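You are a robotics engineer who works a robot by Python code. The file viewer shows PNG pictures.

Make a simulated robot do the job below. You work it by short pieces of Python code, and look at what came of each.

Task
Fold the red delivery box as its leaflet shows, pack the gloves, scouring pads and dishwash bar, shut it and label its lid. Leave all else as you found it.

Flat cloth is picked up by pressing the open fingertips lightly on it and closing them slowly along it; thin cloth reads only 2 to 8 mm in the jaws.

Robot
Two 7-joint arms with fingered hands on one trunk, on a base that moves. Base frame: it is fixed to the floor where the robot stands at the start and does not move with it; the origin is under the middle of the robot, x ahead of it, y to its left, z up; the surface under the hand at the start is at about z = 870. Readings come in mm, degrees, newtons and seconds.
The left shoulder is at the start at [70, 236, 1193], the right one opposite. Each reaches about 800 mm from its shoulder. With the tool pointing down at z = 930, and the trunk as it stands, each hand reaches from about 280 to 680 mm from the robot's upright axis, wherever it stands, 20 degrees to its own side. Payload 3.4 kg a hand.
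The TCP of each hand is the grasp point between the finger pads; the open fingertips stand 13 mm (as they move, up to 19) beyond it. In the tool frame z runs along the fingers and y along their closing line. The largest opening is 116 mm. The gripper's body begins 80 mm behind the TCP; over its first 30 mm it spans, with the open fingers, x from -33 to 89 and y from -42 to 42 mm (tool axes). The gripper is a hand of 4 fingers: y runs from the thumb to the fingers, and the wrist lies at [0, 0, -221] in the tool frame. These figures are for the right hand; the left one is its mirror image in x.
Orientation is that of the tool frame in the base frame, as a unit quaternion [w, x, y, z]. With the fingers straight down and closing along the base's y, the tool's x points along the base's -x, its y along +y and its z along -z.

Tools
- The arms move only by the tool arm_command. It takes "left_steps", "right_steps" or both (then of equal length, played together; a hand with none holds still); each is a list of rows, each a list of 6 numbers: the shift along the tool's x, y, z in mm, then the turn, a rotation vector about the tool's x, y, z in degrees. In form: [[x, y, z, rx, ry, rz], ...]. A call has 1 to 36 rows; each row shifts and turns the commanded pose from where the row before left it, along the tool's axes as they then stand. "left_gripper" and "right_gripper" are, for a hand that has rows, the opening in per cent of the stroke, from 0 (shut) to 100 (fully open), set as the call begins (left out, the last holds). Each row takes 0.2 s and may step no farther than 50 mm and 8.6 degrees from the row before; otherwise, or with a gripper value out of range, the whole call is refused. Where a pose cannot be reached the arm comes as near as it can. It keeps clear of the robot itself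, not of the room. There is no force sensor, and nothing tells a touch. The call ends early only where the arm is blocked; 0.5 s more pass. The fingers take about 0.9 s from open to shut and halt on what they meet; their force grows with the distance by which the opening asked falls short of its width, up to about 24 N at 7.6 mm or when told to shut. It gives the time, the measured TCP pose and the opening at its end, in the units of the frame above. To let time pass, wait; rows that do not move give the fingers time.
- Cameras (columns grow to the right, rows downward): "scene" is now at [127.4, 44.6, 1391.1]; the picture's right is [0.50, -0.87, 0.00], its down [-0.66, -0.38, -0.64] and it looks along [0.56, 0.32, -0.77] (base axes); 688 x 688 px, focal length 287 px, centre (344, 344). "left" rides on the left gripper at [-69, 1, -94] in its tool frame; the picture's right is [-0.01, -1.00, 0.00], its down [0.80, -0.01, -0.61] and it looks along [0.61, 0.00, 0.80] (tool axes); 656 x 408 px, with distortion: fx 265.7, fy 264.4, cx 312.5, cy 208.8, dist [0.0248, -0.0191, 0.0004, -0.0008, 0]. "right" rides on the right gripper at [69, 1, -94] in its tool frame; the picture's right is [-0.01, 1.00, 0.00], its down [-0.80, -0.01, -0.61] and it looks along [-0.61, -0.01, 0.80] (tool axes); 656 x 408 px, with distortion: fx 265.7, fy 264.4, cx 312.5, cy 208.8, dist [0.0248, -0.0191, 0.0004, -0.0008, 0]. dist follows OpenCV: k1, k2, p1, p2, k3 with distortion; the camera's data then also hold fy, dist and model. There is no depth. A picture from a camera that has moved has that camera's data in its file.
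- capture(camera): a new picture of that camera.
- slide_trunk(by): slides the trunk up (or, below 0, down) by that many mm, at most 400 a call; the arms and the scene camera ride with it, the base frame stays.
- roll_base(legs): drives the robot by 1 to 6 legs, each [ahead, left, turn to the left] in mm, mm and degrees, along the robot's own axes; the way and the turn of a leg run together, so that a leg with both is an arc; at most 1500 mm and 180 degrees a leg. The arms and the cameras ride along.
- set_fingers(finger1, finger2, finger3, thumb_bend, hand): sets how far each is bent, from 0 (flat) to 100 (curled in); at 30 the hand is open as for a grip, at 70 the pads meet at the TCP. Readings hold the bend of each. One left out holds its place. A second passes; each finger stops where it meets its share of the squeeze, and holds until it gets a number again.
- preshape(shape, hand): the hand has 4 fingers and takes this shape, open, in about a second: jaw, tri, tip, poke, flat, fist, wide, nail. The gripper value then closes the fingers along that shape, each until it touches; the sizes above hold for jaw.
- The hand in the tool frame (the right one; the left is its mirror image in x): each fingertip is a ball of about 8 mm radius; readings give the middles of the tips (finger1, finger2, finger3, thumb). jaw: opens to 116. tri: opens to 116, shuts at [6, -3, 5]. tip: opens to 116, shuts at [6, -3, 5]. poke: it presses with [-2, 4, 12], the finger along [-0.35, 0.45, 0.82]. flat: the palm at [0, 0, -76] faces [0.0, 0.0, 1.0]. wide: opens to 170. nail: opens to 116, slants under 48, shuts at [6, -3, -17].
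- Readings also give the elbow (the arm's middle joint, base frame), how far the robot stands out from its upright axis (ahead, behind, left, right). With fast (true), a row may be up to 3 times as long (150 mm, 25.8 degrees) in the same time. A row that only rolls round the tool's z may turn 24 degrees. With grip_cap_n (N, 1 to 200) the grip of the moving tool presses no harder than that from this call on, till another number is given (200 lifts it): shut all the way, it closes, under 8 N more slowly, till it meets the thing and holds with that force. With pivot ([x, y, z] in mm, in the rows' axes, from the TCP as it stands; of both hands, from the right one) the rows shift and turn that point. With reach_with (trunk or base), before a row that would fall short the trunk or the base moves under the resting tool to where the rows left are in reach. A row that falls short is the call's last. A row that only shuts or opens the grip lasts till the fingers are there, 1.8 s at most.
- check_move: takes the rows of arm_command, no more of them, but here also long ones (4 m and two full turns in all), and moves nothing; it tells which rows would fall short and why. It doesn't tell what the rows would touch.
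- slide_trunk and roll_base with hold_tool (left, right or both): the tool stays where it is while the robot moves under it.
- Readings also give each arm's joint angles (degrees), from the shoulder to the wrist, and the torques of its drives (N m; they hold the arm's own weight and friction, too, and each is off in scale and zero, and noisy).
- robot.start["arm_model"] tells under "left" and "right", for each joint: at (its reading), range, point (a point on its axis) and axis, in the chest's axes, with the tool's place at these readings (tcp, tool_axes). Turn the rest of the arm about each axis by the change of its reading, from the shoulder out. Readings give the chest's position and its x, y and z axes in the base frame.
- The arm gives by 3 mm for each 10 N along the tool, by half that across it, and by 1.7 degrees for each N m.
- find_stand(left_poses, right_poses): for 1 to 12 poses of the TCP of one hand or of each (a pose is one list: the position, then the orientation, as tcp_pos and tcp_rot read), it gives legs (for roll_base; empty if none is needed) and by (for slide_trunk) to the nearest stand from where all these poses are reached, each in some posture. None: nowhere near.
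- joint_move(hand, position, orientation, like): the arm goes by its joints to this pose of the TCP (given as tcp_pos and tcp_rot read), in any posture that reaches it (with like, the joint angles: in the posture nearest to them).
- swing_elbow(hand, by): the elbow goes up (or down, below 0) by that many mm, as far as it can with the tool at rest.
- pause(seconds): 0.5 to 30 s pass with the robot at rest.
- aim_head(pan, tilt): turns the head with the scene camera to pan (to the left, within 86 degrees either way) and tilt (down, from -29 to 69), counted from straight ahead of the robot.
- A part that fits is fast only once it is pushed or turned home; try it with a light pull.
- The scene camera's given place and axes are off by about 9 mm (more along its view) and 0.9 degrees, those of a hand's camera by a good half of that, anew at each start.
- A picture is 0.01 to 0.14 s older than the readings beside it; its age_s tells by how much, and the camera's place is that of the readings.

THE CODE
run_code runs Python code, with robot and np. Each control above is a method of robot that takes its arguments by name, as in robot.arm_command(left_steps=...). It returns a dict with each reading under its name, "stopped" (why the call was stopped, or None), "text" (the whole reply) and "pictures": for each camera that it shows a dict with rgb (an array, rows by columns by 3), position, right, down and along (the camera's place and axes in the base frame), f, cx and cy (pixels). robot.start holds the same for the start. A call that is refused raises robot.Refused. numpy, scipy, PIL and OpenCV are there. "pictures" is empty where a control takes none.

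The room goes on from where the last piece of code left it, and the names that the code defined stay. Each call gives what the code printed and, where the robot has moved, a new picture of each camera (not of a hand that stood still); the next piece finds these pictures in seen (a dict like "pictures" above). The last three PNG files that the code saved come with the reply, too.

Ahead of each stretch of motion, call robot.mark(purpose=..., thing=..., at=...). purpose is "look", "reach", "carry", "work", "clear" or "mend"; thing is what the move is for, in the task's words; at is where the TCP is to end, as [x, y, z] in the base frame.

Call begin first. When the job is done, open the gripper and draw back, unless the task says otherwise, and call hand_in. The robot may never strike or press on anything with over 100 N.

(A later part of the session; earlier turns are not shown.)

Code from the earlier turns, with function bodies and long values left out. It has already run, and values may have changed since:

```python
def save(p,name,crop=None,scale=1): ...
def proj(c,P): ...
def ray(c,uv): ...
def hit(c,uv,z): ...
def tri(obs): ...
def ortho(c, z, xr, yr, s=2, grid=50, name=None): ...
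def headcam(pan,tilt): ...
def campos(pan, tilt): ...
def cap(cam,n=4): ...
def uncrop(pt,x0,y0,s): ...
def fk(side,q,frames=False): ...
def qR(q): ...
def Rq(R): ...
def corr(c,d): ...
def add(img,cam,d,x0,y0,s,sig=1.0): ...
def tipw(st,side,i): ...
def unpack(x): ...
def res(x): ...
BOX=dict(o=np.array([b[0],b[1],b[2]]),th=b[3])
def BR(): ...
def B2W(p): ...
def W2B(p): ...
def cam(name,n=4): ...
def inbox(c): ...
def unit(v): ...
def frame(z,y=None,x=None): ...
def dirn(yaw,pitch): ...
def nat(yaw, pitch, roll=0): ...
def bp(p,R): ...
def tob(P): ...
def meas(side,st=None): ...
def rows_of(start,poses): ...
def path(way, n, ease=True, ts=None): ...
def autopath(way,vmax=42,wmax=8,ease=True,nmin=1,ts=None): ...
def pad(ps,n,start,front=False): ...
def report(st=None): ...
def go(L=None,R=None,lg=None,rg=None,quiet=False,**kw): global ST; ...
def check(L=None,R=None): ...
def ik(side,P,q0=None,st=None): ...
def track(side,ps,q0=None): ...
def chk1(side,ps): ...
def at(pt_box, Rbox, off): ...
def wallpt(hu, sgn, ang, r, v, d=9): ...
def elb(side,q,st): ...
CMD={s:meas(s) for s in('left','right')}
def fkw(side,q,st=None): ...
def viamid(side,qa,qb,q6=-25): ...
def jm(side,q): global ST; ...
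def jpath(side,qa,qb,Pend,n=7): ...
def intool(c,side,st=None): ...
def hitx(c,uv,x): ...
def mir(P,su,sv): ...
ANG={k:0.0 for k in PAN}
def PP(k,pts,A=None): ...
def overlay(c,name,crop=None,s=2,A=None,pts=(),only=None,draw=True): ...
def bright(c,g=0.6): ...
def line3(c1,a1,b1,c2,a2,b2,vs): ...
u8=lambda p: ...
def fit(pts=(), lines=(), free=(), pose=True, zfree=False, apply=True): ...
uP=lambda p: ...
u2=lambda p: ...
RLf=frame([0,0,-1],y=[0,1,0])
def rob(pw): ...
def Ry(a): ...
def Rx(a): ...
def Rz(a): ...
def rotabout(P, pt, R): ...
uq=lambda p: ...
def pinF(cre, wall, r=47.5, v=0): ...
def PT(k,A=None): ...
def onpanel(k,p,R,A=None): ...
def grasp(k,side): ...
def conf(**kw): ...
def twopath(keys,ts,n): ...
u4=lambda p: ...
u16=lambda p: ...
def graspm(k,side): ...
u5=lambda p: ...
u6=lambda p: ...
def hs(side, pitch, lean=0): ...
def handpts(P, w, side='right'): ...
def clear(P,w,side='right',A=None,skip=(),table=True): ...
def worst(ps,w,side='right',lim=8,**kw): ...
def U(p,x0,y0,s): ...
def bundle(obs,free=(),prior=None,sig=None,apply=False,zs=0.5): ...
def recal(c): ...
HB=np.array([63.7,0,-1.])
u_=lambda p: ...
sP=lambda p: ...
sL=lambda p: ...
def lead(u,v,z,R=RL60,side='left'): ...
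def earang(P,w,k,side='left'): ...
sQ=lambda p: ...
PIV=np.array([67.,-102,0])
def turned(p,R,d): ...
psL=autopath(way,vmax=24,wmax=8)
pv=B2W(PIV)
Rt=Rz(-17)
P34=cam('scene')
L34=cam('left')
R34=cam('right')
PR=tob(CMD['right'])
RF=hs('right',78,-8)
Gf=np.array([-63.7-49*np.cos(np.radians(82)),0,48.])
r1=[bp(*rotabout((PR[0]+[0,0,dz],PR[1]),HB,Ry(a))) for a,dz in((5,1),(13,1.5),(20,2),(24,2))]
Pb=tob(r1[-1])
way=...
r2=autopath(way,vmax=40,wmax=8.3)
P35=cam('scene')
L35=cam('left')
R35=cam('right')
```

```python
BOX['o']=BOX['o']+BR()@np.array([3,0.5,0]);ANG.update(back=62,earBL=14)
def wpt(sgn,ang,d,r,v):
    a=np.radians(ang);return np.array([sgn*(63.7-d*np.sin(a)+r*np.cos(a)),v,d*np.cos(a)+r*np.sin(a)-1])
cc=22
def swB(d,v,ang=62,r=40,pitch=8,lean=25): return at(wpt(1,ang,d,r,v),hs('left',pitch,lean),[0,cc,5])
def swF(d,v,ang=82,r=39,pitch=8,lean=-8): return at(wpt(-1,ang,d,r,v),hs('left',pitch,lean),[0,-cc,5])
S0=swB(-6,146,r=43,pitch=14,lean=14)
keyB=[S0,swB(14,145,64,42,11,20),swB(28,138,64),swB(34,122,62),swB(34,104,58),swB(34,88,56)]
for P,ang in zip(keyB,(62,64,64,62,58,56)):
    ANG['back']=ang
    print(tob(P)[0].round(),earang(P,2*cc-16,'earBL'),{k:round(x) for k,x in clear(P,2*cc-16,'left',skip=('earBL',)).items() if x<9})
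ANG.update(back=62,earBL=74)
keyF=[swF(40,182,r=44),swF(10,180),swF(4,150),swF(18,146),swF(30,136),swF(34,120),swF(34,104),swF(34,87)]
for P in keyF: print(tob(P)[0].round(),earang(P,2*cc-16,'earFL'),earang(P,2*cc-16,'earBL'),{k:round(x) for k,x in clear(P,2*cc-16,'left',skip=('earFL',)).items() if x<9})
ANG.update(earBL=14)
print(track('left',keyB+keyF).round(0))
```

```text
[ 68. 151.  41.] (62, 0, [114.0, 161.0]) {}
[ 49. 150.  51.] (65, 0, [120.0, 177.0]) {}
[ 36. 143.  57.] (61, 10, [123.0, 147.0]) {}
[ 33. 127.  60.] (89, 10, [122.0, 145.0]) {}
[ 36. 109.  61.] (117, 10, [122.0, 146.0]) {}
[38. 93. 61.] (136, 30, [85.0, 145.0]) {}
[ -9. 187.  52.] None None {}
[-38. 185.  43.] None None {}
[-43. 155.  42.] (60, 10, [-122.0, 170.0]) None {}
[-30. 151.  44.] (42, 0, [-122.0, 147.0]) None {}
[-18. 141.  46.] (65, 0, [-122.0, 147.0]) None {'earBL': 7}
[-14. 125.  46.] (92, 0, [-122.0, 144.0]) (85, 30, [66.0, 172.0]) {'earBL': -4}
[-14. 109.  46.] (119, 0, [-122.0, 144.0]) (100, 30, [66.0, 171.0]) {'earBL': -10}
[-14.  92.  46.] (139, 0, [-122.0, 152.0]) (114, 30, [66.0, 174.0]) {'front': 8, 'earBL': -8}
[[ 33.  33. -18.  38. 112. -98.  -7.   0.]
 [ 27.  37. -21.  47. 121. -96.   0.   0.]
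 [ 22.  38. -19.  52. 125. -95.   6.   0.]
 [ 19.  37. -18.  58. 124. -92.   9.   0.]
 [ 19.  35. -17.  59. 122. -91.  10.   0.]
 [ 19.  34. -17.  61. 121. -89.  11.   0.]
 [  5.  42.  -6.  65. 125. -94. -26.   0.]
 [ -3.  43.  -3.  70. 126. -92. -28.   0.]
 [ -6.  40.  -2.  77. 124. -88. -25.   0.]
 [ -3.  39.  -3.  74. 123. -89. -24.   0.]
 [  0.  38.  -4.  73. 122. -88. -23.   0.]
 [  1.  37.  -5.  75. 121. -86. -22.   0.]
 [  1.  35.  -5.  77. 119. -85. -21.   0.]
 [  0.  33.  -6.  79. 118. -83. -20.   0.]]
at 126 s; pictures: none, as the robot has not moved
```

```python
PR=tob(CMD['right']);Pc=(PR[0]+[1.5,0,0],PR[1])
psL=autopath([CMD['left'],S0],vmax=12,wmax=6)
robot.mark(purpose='reach',thing='front wall and back-left ear of the red delivery box',at=bp(*Pc)[0].tolist())
go(R=[bp(*Pc)],rg=0,quiet=True)
dn=np.array([np.cos(np.radians(82)),0,-np.sin(np.radians(82))])
go(R=[bp(Pc[0]+dn*k,Pc[1]) for k in(3,6,7)],L=psL,lg=16.5)
L36=cam('left');overlay(L36,'b.png',None,2)
```

```text
t 129.0 stopped None
left tcp(box) [ 67.53 151.33  40.9 ] err(box) [-0.6   0.48  0.26] rot err [0.03 0.04 0.17] w 27.9 wide [60.0, 60.0, 60.0, 60.0]
   tips tool [[-18.7, 21.9, 4.9], [19.4, 21.7, 4.6], [19.7, -21.2, 5.2], [-18.1, -21.7, 5.0]]
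   tips box [[92.9, 142.1, 52.0], [83.7, 151.6, 16.3], [42.0, 151.0, 26.3], [50.5, 142.0, 62.0]]
   q [30.4, 25.8, 2.5, 40.8, 92.9, -104.2, -4.7] tau [9.69, 4.72, 2.0, 4.2, 0.83, -0.29, -0.02]
right tcp(box) [-71.12   0.74  42.1 ] err(box) [-0.07  1.24  1.03] rot err [ 0.12 -0.01  0.05] w 0.0 jaw [71.0, 71.0, 71.0, 71.0]
   tips tool [[19.0, 6.6, 3.5], [-18.9, 5.3, 3.7], [-18.8, -6.1, 3.8], [18.7, -5.9, 4.4]]
   tips box [[-64.7, 20.1, 43.6], [-64.8, -17.0, 35.3], [-76.1, -16.8, 33.7], [-76.9, 19.9, 40.9]]
   q [58.6, 11.0, -85.4, 100.5, 53.3, -80.3, 80.9] tau [10.7, -2.08, 6.11, 2.86, 0.08, 0.0, 0.1]
at 129 s; pictures: scene, right, left, b.png
```

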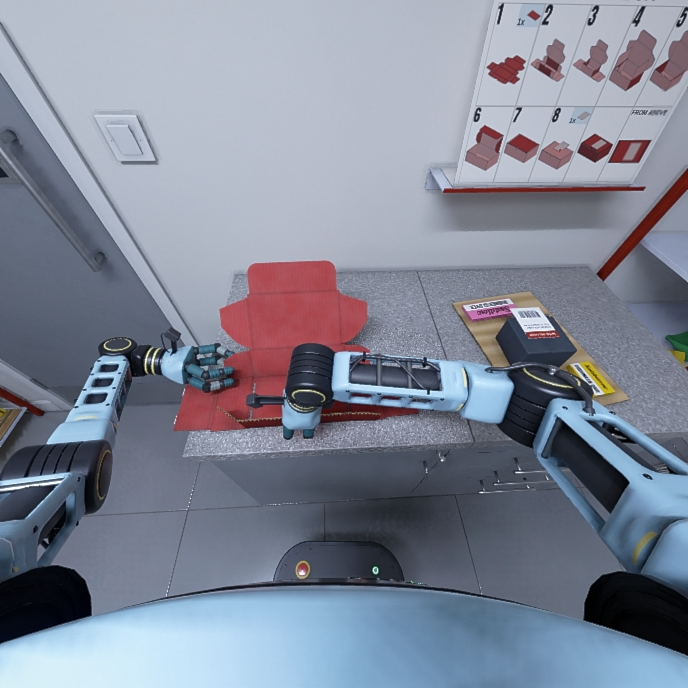

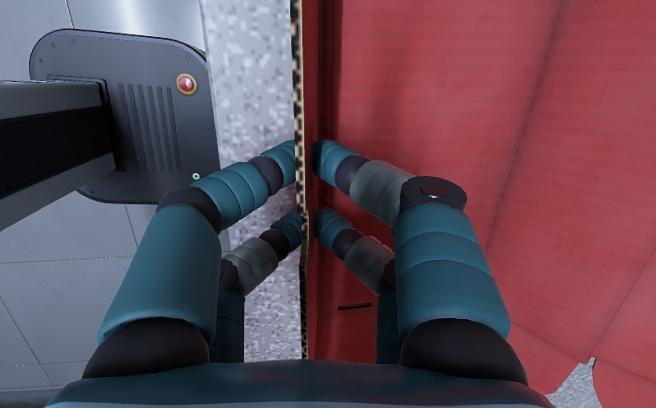

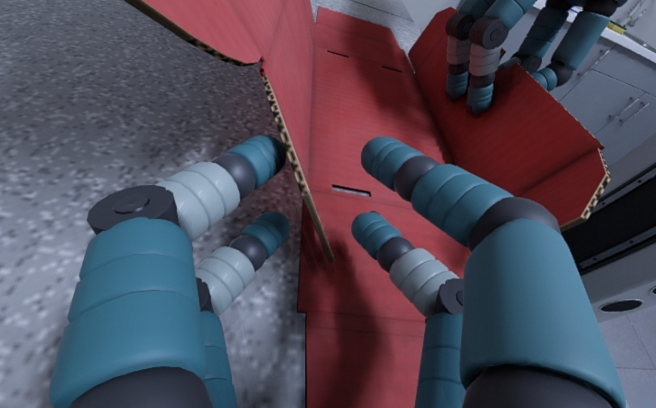

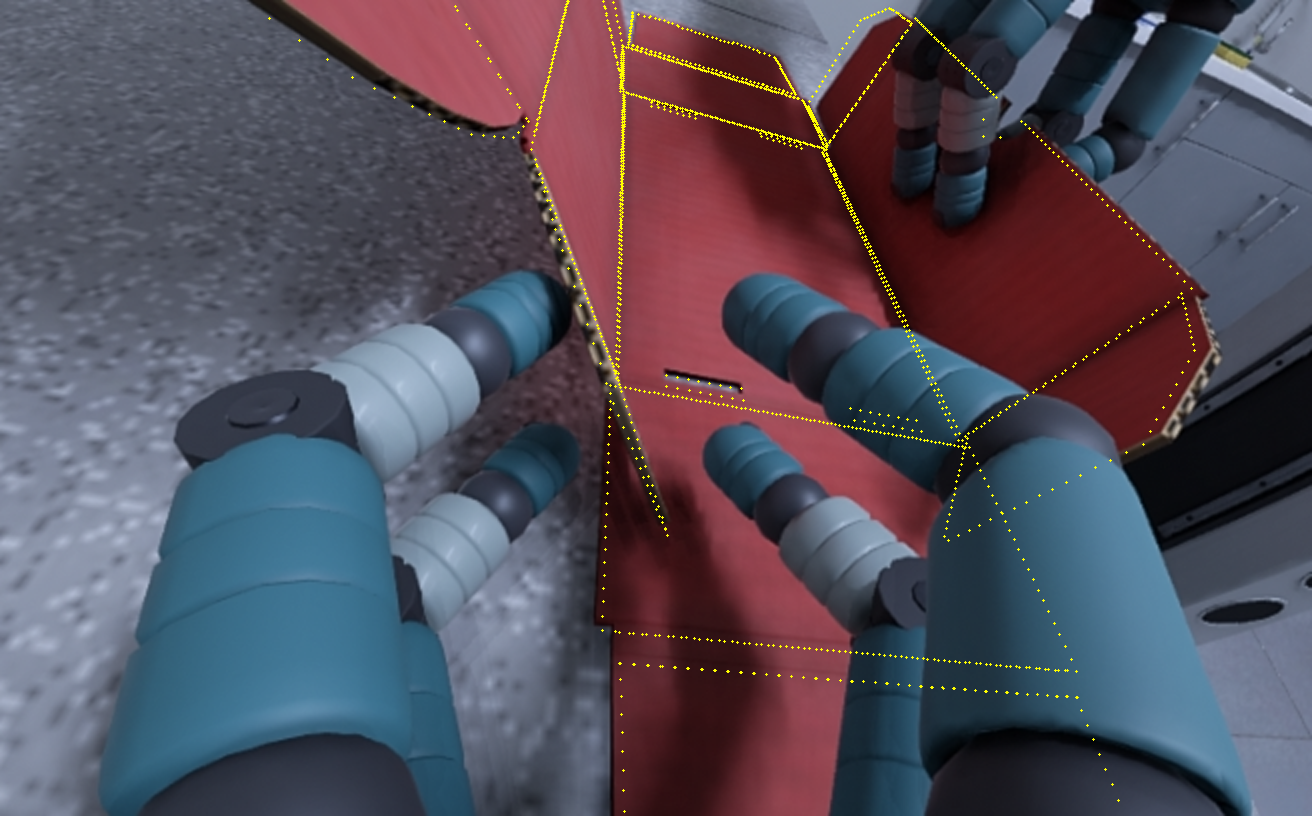

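```python
PR=tob(CMD['right'])
robot.mark(purpose='work',thing='red delivery box (hold it down by the front wall)',at=B2W(PR[0]+dn*6).tolist())
go(R=[bp(PR[0]+dn*k,PR[1]) for k in(3,6)])
```

```text
t 129.8 stopped None
left tcp(box) [ 67.   150.75  40.6 ] err(box) [-1.13 -0.1  -0.04] rot err [-0.03 -0.14  0.1 ] w 27.9 wide [60.0, 60.0, 60.0, 60.0]
   tips tool [[-18.7, 21.9, 4.9], [19.4, 21.7, 4.6], [19.7, -21.2, 5.2], [-18.1, -21.7, 5.0]]
   tips box [[92.3, 141.5, 51.8], [83.3, 151.0, 16.0], [41.5, 150.4, 25.9], [49.9, 141.5, 61.7]]
   q [30.6, 25.7, 2.4, 40.3, 92.8, -104.2, -4.9] tau [10.14, 4.6, 1.69, 4.09, 0.78, -0.26, -0.05]
right tcp(box) [-70.59  -0.19  40.1 ] err(box) [-0.38  0.31  4.98] rot err [ 0.2  -0.1   0.21] w 0.0 jaw [71.0, 71.0, 71.0, 71.0]
   tips tool [[19.0, 6.6, 3.5], [-18.9, 5.3, 3.7], [-18.8, -6.1, 3.8], [18.7, -5.9, 4.4]]
   tips box [[-64.2, 19.1, 41.6], [-64.2, -17.9, 33.3], [-75.5, -17.8, 31.6], [-76.4, 19.0, 38.9]]
   q [58.5, 10.9, -85.5, 100.1, 53.1, -80.1, 80.5] tau [6.57, 0.3, 2.6, -0.09, 0.04, -0.35, 0.08]
at 130 s; pictures: scene
```

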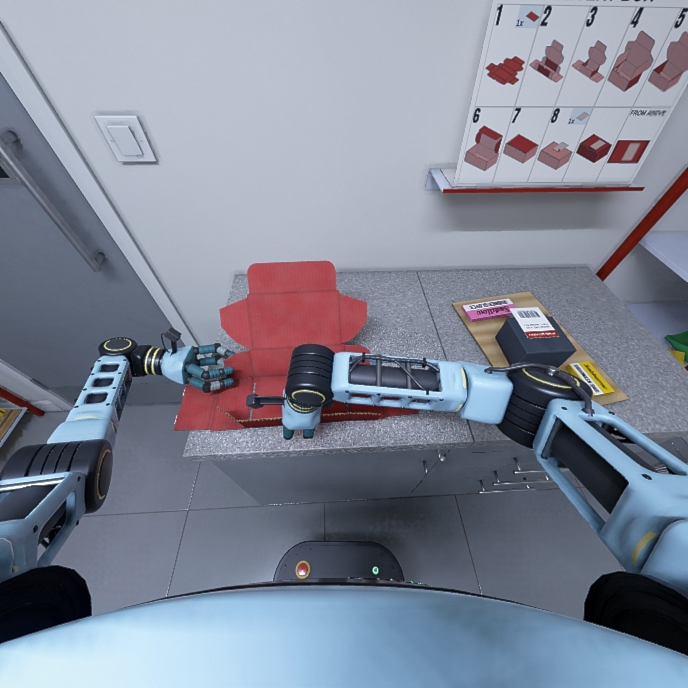

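```python
PR=tob(CMD['right'])
psL=autopath([CMD['left']]+keyB[1:],vmax=14,wmax=6)
robot.mark(purpose='work',thing='back-left ear of the red delivery box',at=psL[-1][0].tolist())
go(L=psL,R=[bp(PR[0]+dn*2,PR[1])])
ANG.update(earBL=135,back=58)
P37=cam('scene');L37=cam('left');overlay(P37,'a.png',(120,250,480,520),3);overlay(L37,'b.png',None,2)
```

```text
t 133.3 stopped None
left tcp(box) [38.3  92.55 61.5 ] err(box) [ 0.06 -0.41  0.4 ] rot err [-0.07  0.12  0.02] w 27.9 wide [60.0, 61.0, 60.0, 60.0]
   tips tool [[-18.7, 21.9, 4.9], [19.4, 21.7, 4.6], [19.7, -21.2, 5.2], [-18.1, -21.7, 5.0]]
   tips box [[65.7, 85.1, 68.4], [49.5, 90.7, 34.3], [10.5, 90.1, 52.2], [26.0, 85.1, 86.3]]
   q [17.6, 19.7, 6.3, 61.3, 97.8, -101.0, 15.8] tau [8.65, 3.45, 1.56, 4.2, 0.72, 0.01, -0.04]
right tcp(box) [-70.49  -0.18  39.9 ] err(box) [-0.56  0.32  6.76] rot err [ 0.2  -0.1   0.21] w 0.0 jaw [71.0, 71.0, 71.0, 71.0]
   tips tool [[19.0, 6.6, 3.5], [-18.9, 5.3, 3.7], [-18.8, -6.1, 3.8], [18.7, -5.9, 4.4]]
   tips box [[-64.1, 19.2, 41.4], [-64.1, -17.8, 33.1], [-75.4, -17.8, 31.4], [-76.3, 19.0, 38.7]]
   q [58.5, 10.9, -85.5, 99.9, 53.1, -80.0, 80.4] tau [6.12, 1.18, 1.48, -0.32, 0.08, -0.54, 0.12]
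at 133 s; pictures: scene, left, a.png, b.png
```

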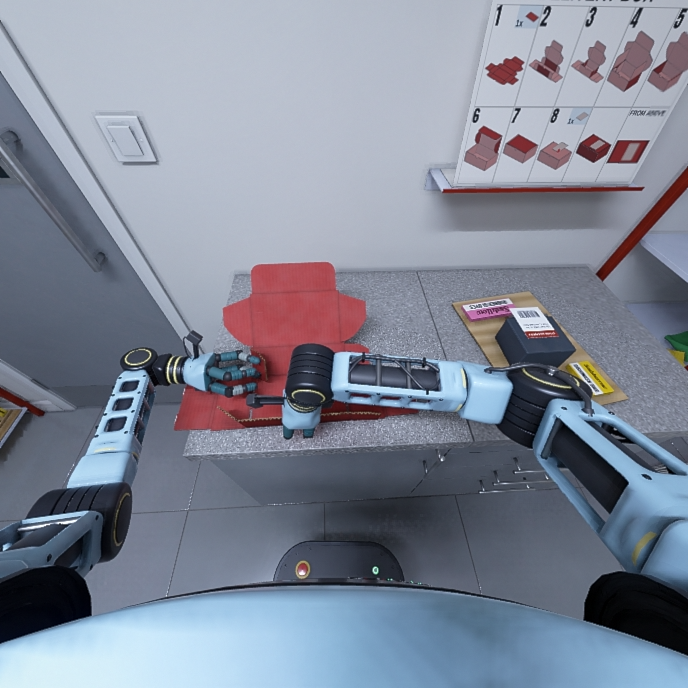

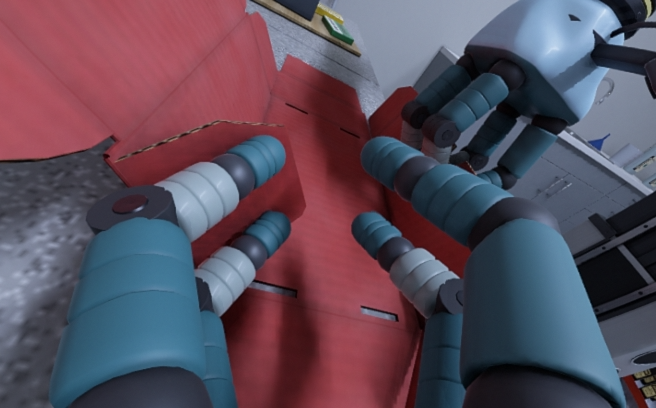

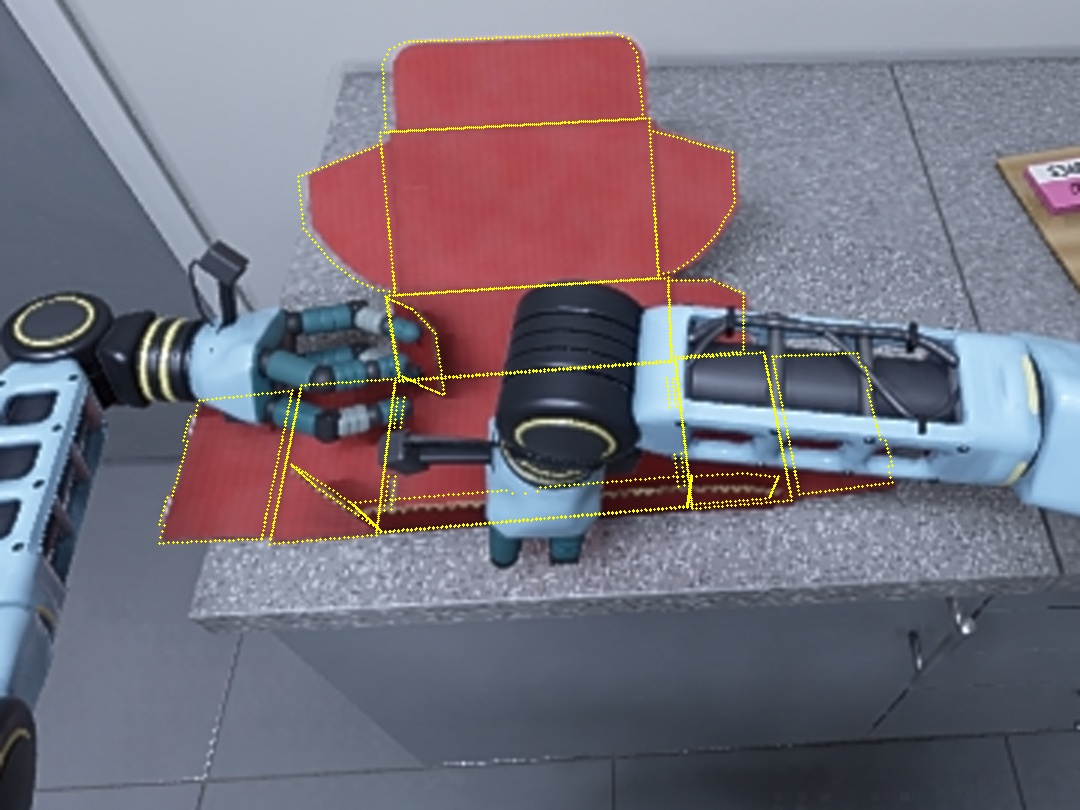

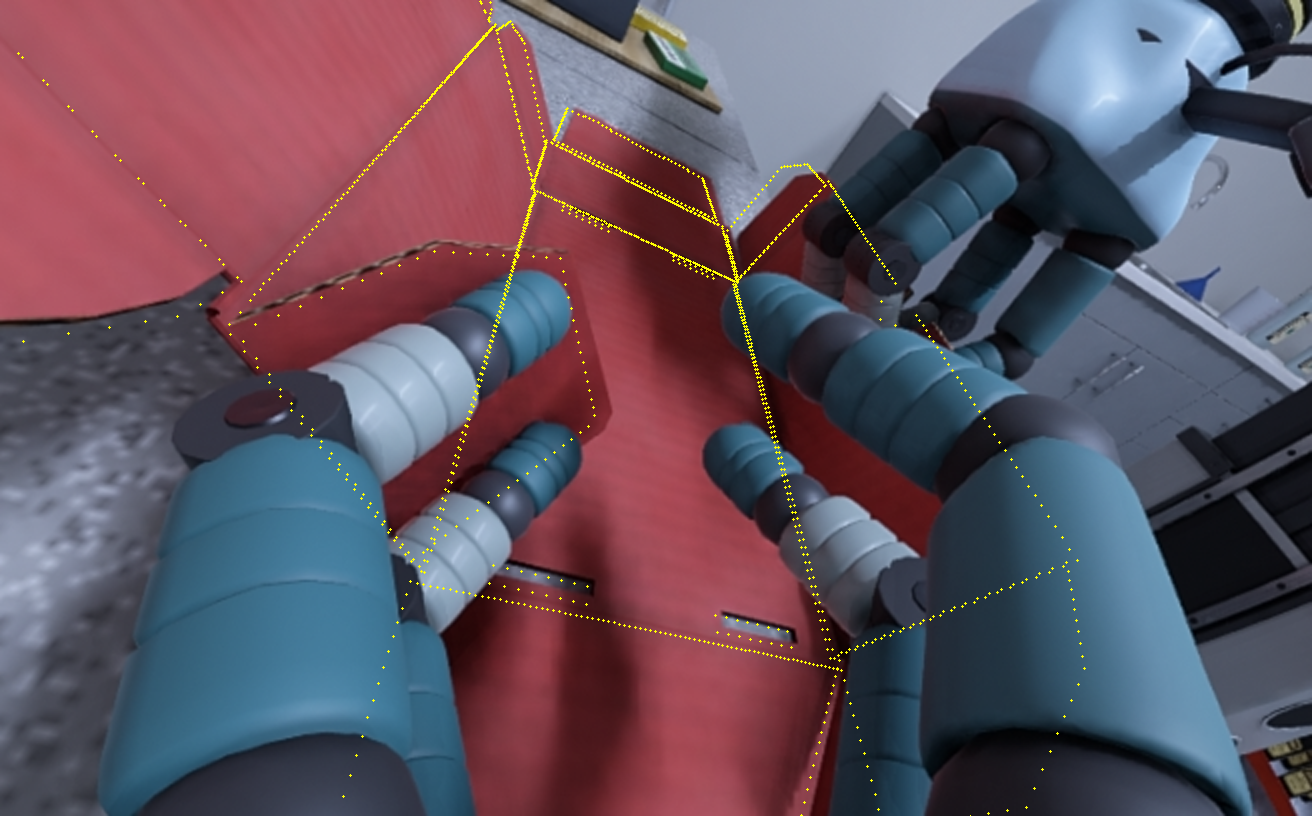

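```python
ob=[('left',L37,'earBL',(133,144,-1),u_((437,243))),('left',L37,'earBL',(119.5,170,-2),u_((567,251))),('left',L37,'earBL',(70,170,-2),u_((611,415))),('left',L37,'back',(137.2,110,-1),u_((208,311))),
('left',L37,'bottom',(20.6,107),u_((593,588))),('left',L37,'bottom',(-20.6,107),u_((723,618))),('left',L37,'bottom',(-47,107),u_((795,636))),('left',L37,'inR',(58,-264.4),u_((569,109))),('left',L37,'inR',(-58,-264.4),u_((705,179))),
('left',L36,'bottom',(47,107),u_((666,374))),('left',L36,'bottom',(20.6,107),u_((742,387))),('left',L36,'outL',(65.3,187),u_((595,624))),
('scene',P37,'inL',(-58,264.4),sQ((161,543))),('scene',P37,'inR',(-58,-264.4),sQ((893,484))),('scene',P37,'wingR',(232,-166),sQ((735,153)))]
bundle(ob,free=['back','earBL','lid'],sig={'scene':(1,.1),'right':(1,.1),'left':(2,.2)},apply=True)
L37=recal(L37);overlay(L37,'b.png',None,2);print(tob(CMD['left'])[0])
```

```text
shift(box) [ 1.04 -0.86  0.65] turn -0.61 {'back': np.float64(56.3), 'earBL': np.float64(131.1), 'lid': np.float64(-10.9)}
{'scene': array([ 1.3 , -2.85, -8.02,  0.21,  0.27, -0.73]), 'right': array([ 2.01,  4.19, -1.16, -0.05, -0.76,  0.28]), 'left': array([-1.64,  3.97,  7.7 , -0.16, -0.22,  0.5 ])}
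[-3.  -0.9  1.4  0.1 -0.5  0.4  0.2  0.2 -1.4  0.6 -0.9  0.3 -0.  -0.4  0.2  0.  -0.  -0.5  0.2  0.1  0.4  0.4  3.  -0.8 -0.2 -1.2  0.1  0.3 -0.  -0. ]
[36.19 94.2  60.46]
at 133 s; pictures: b.png
```

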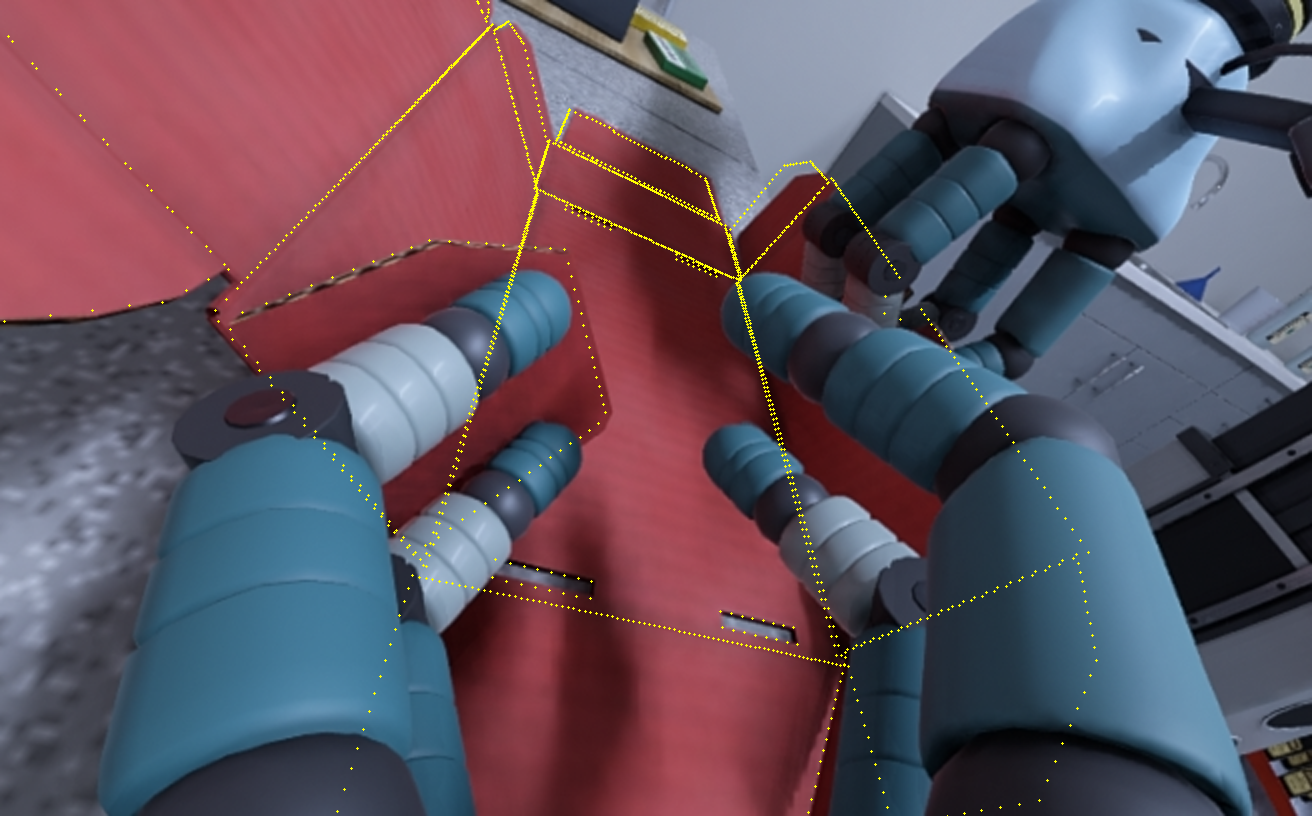

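```python
BOX['o'][2]=870.2
PL=tob(CMD['left'])
go(L=[bp(PL[0]+np.array([5.3,-6,-3.5])*k,PL[1]) for k in(.5,1)],quiet=True)
La=cam('left',1)
ST=robot.pause(seconds=5)
ANG.update(front=78,earBL=140);overlay(La,'a.png',None,2)
ANG.update(back=62,earBL=76)
sF=lambda d,v,r=39:swF(d,v,78,r,8,-11)
keyF=[swB(33,112,60),swB(38,160,66,44,8,14),sF(42,184,45),sF(12,179),sF(5,152),sF(18,146),sF(30,136),sF(34,120),sF(34,104),sF(33,89)]
psL=autopath([CMD['left']]+keyF,vmax=26,wmax=7.5)
print(len(psL));worst(psL,28,'left',lim=7)
print(earang(psL[-1],28,'earFL'))
```

```text
17
0 [39. 98. 59.] {'earBL': -9}
1 [ 36. 116.  60.] {'earBL': -8}
2 [ 31. 138.  60.] {'earBL': 2}
3 [ 28. 157.  61.] {}
4 [ 25. 168.  61.] {}
5 [ 21. 175.  60.] {}
6 [ 16. 181.  60.] {}
7 [ 10. 186.  59.] {}
8 [  3. 189.  59.] {}
9 [ -6. 189.  57.] {}
10 [-20. 187.  53.] {}
11 [-41. 182.  44.] {}
12 [-45. 156.  43.] {'earFL': 5}
13 [-24. 145.  48.] {'earFL': -7}
14 [-17. 123.  49.] {'earFL': -8, 'earBL': -2}
15 [-17. 103.  49.] {'earFL': -11, 'earBL': -6}
16 [-18.  94.  49.] {'earFL': -12, 'earBL': -8}
(138, 0, [-122.0, 150.0])
at 139 s; pictures: scene, left, a.png
```

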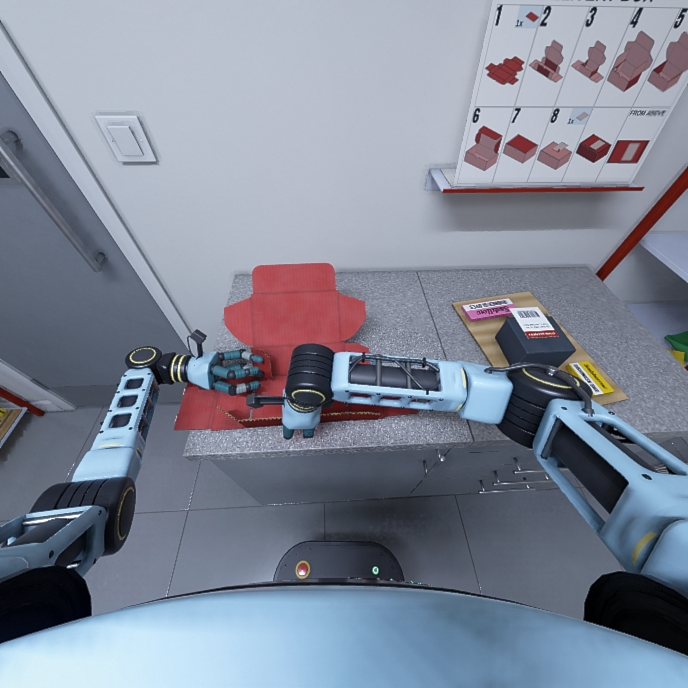

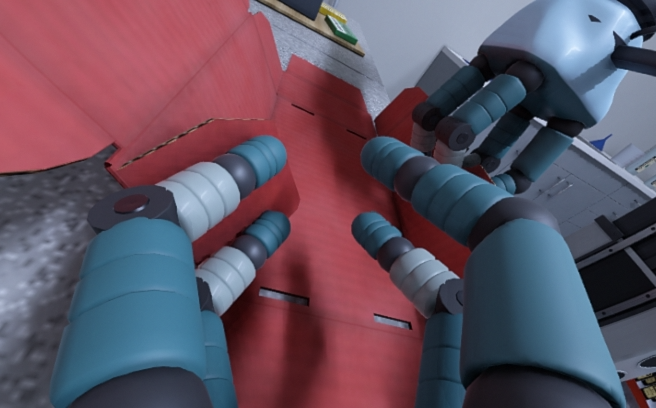

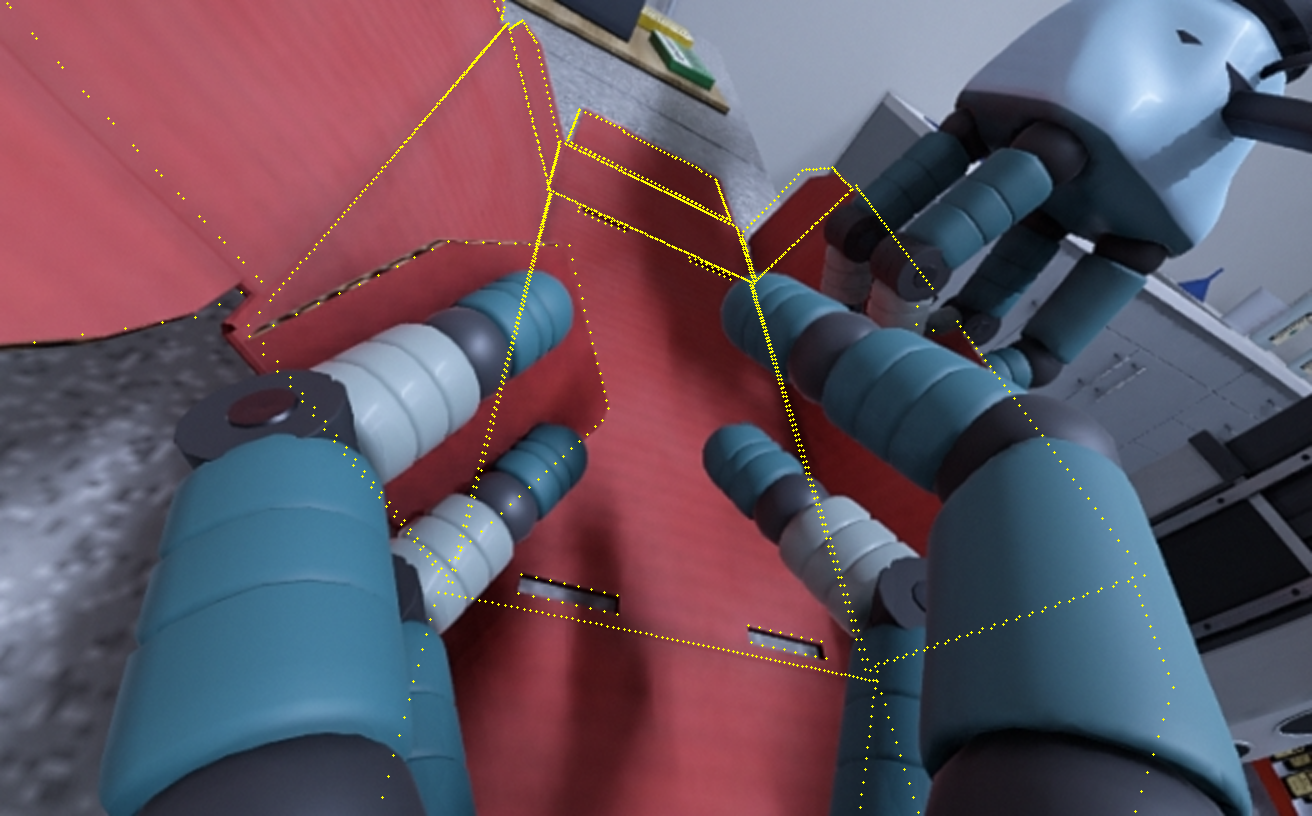

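```python
ts=np.r_[0,np.cumsum([1.2,2.0,3.0,1.3,1.3,0.9,0.9,1,1,1.2])]
psL=autopath([CMD['left']]+keyF,vmax=34,wmax=8.2,ts=ts)
print(len(psL))
robot.mark(purpose='work',thing='front-left ear of the red delivery box',at=psL[-1][0].tolist())
go(L=psL)
ANG.update(earFL=137,earBL=105,back=60,front=77)
P38=cam('scene');L38=cam('left');overlay(P38,'a.png',(120,250,480,520),3);overlay(L38,'b.png',None,2)
```

```text
16
t 143.0 stopped None
left tcp(box) [-19.21  93.63  48.6 ] err(box) [-1.14 -0.32 -0.29] rot err [-0.17  0.15  0.08] w 26.7 wide [60.0, 60.0, 60.0, 61.0]
   tips tool [[-18.7, 21.9, 4.9], [18.3, 21.7, 5.1], [19.7, -21.2, 5.2], [-18.3, -21.6, 4.7]]
   tips box [[-1.0, 86.3, 70.3], [5.7, 91.1, 34.2], [-36.2, 91.1, 24.7], [-43.7, 86.4, 61.7]]
   q [0.0, 23.1, 6.2, 79.6, 105.1, -91.9, -18.3] tau [5.36, 3.93, 2.18, 4.97, 0.98, -0.09, -0.01]
right tcp(box) [-71.45   0.04  39.5 ] err(box) [-0.48  0.43  6.56] rot err [ 0.12 -0.2   0.36] w 0.0 jaw [71.0, 71.0, 71.0, 71.0]
   tips tool [[19.0, 6.6, 3.5], [-18.9, 5.3, 3.7], [-18.8, -6.1, 3.8], [18.7, -5.9, 4.4]]
   tips box [[-65.3, 19.5, 41.0], [-64.8, -17.6, 32.7], [-76.1, -17.6, 31.0], [-77.6, 19.1, 38.3]]
   q [58.5, 10.9, -85.5, 99.9, 53.2, -79.9, 80.2] tau [6.08, 1.32, 1.63, -0.34, 0.08, -0.51, 0.22]
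at 143 s; pictures: scene, left, a.png, b.png
```

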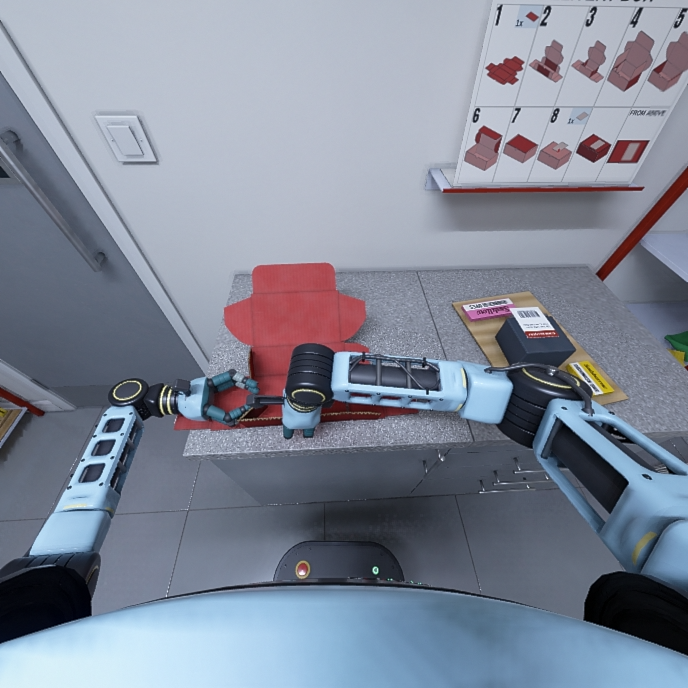

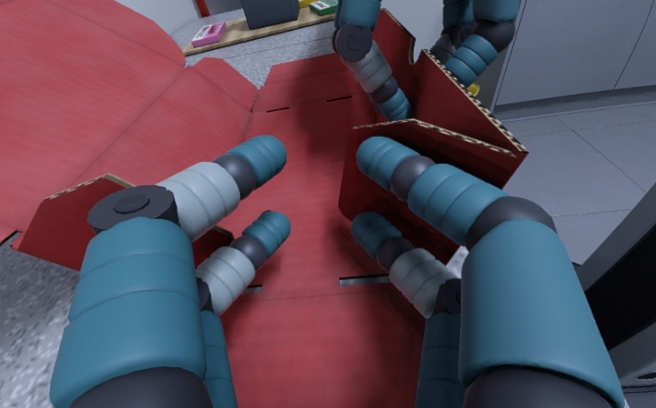

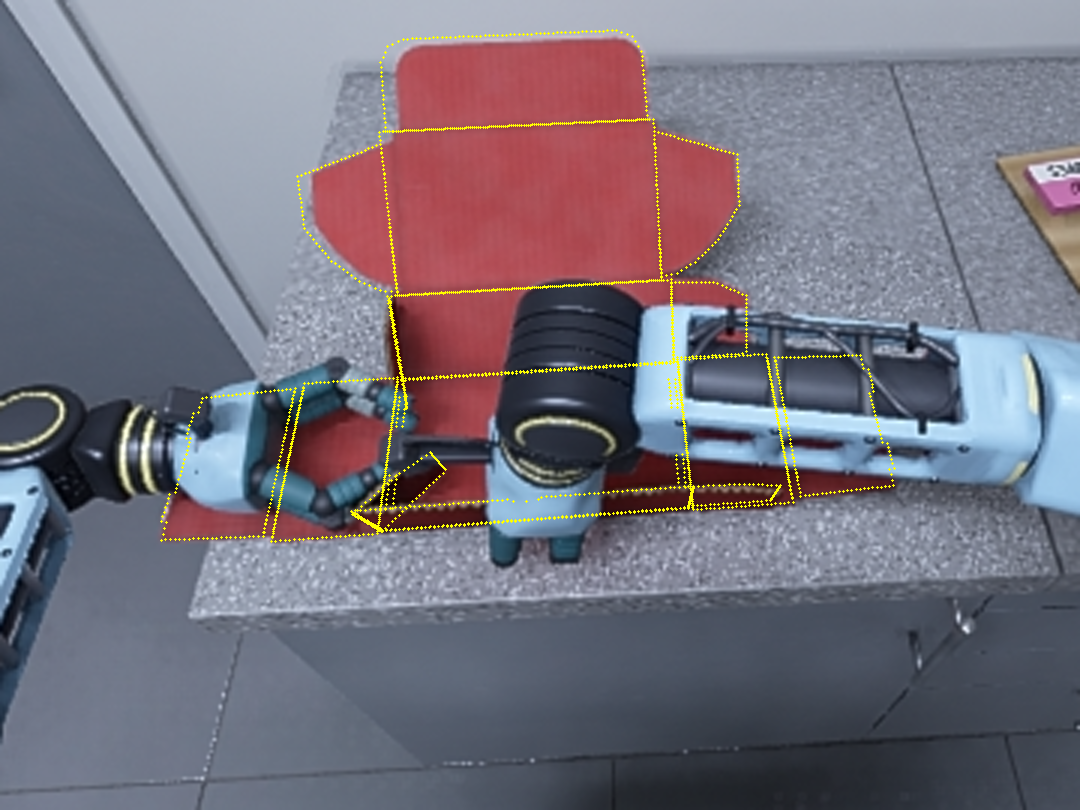

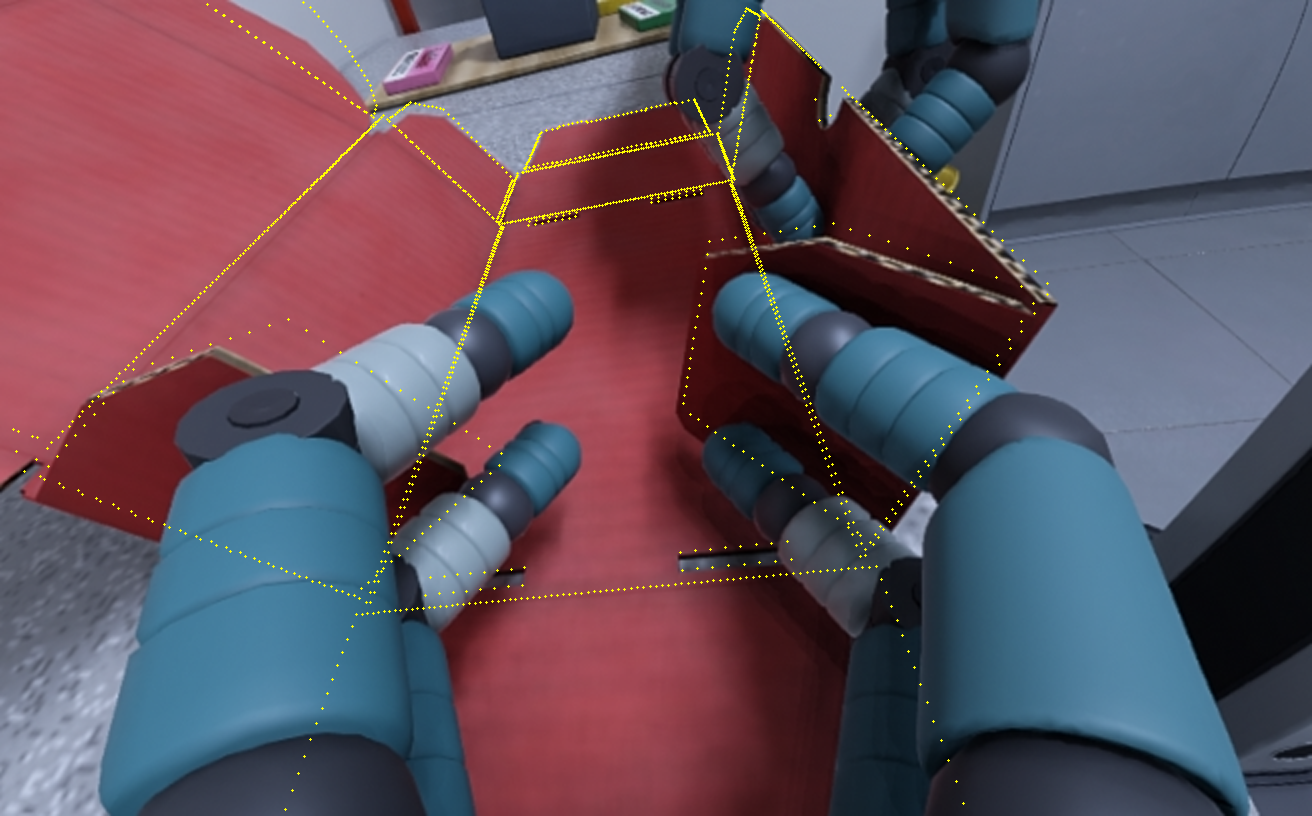

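```python
PL=tob(CMD['left'])
go(L=[bp(PL[0]+np.array([-3,-4,-0.5])*k,PL[1]) for k in(.5,1)],quiet=True)
La=cam('left',1)
ST=robot.pause(seconds=5)
ANG.update(earFL=140,front=76);overlay(La,'a.png',None,2)
def side(pitch,s='left'):
    # fingers point at the box from its end, pairs along u, camera toward the front
    return frame(dirn(-90,pitch),x=[1,0,0]) if s=='left' else frame(dirn(90,pitch),x=[-1,0,0])
print(side(0).round(2),side(90).round(2),RLf.round(2))
PL=tob(CMD['left']);PR=tob(CMD['right'])
psL=autopath([CMD['left'],bp([-17,125,50],PL[1]),bp([-10,190,56],hs('left',8,-22))],vmax=26,wmax=8)
robot.mark(purpose='clear',thing='left ears of the red delivery box',at=psL[-1][0].tolist())
go(L=psL,R=pad([bp(PR[0]-dn*k,PR[1]) for k in(3,6.5)],len(psL),CMD['right'],front=True))
ANG.update(earFL=76,earBL=76,back=58,front=78)
L39=cam('left');overlay(L39,'b.png',None,2)
```

```text
[[ 1.  0.  0.]
 [ 0. -0. -1.]
 [ 0.  1. -0.]] [[ 1.  0.  0.]
 [ 0. -1. -0.]
 [ 0.  0. -1.]] [[-1.  0.  0.]
 [ 0.  1.  0.]
 [ 0.  0. -1.]]
t 151.4 stopped None
left tcp(box) [-10.06 190.19  54.1 ] err(box) [-0.06  0.19 -1.9 ] rot err [-0.09  0.2   0.13] w 27.8 wide [60.0, 60.0, 60.0, 60.0]
   tips tool [[-18.7, 21.9, 4.9], [18.3, 21.7, 5.1], [19.7, -21.2, 5.2], [-18.1, -22.6, 4.8]]
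   tips box [[3.7, 182.8, 78.8], [17.1, 187.7, 44.7], [-22.2, 187.7, 27.4], [-37.4, 182.9, 61.7]]
   q [4.2, 30.2, 12.7, 66.7, 108.9, -102.2, -34.1] tau [5.57, 7.51, 2.96, 4.35, 0.95, -0.18, 0.05]
right tcp(box) [-71.17   0.18  40.1 ] err(box) [0.71 0.57 0.72] rot err [0.03 0.05 0.21] w 0.0 jaw [71.0, 71.0, 71.0, 71.0]
   tips tool [[19.0, 6.6, 3.5], [-18.2, 5.8, 3.0], [-18.7, -7.1, 4.2], [18.7, -5.9, 4.4]]
   tips box [[-65.0, 19.6, 41.5], [-64.2, -16.9, 34.2], [-76.8, -17.3, 31.2], [-77.2, 19.3, 38.9]]
   q [58.5, 10.9, -85.4, 100.2, 53.3, -80.3, 80.5] tau [9.2, -0.69, 5.2, 2.42, 0.23, -0.24, 0.18]
at 151 s; pictures: scene, left, a.png, b.png
```

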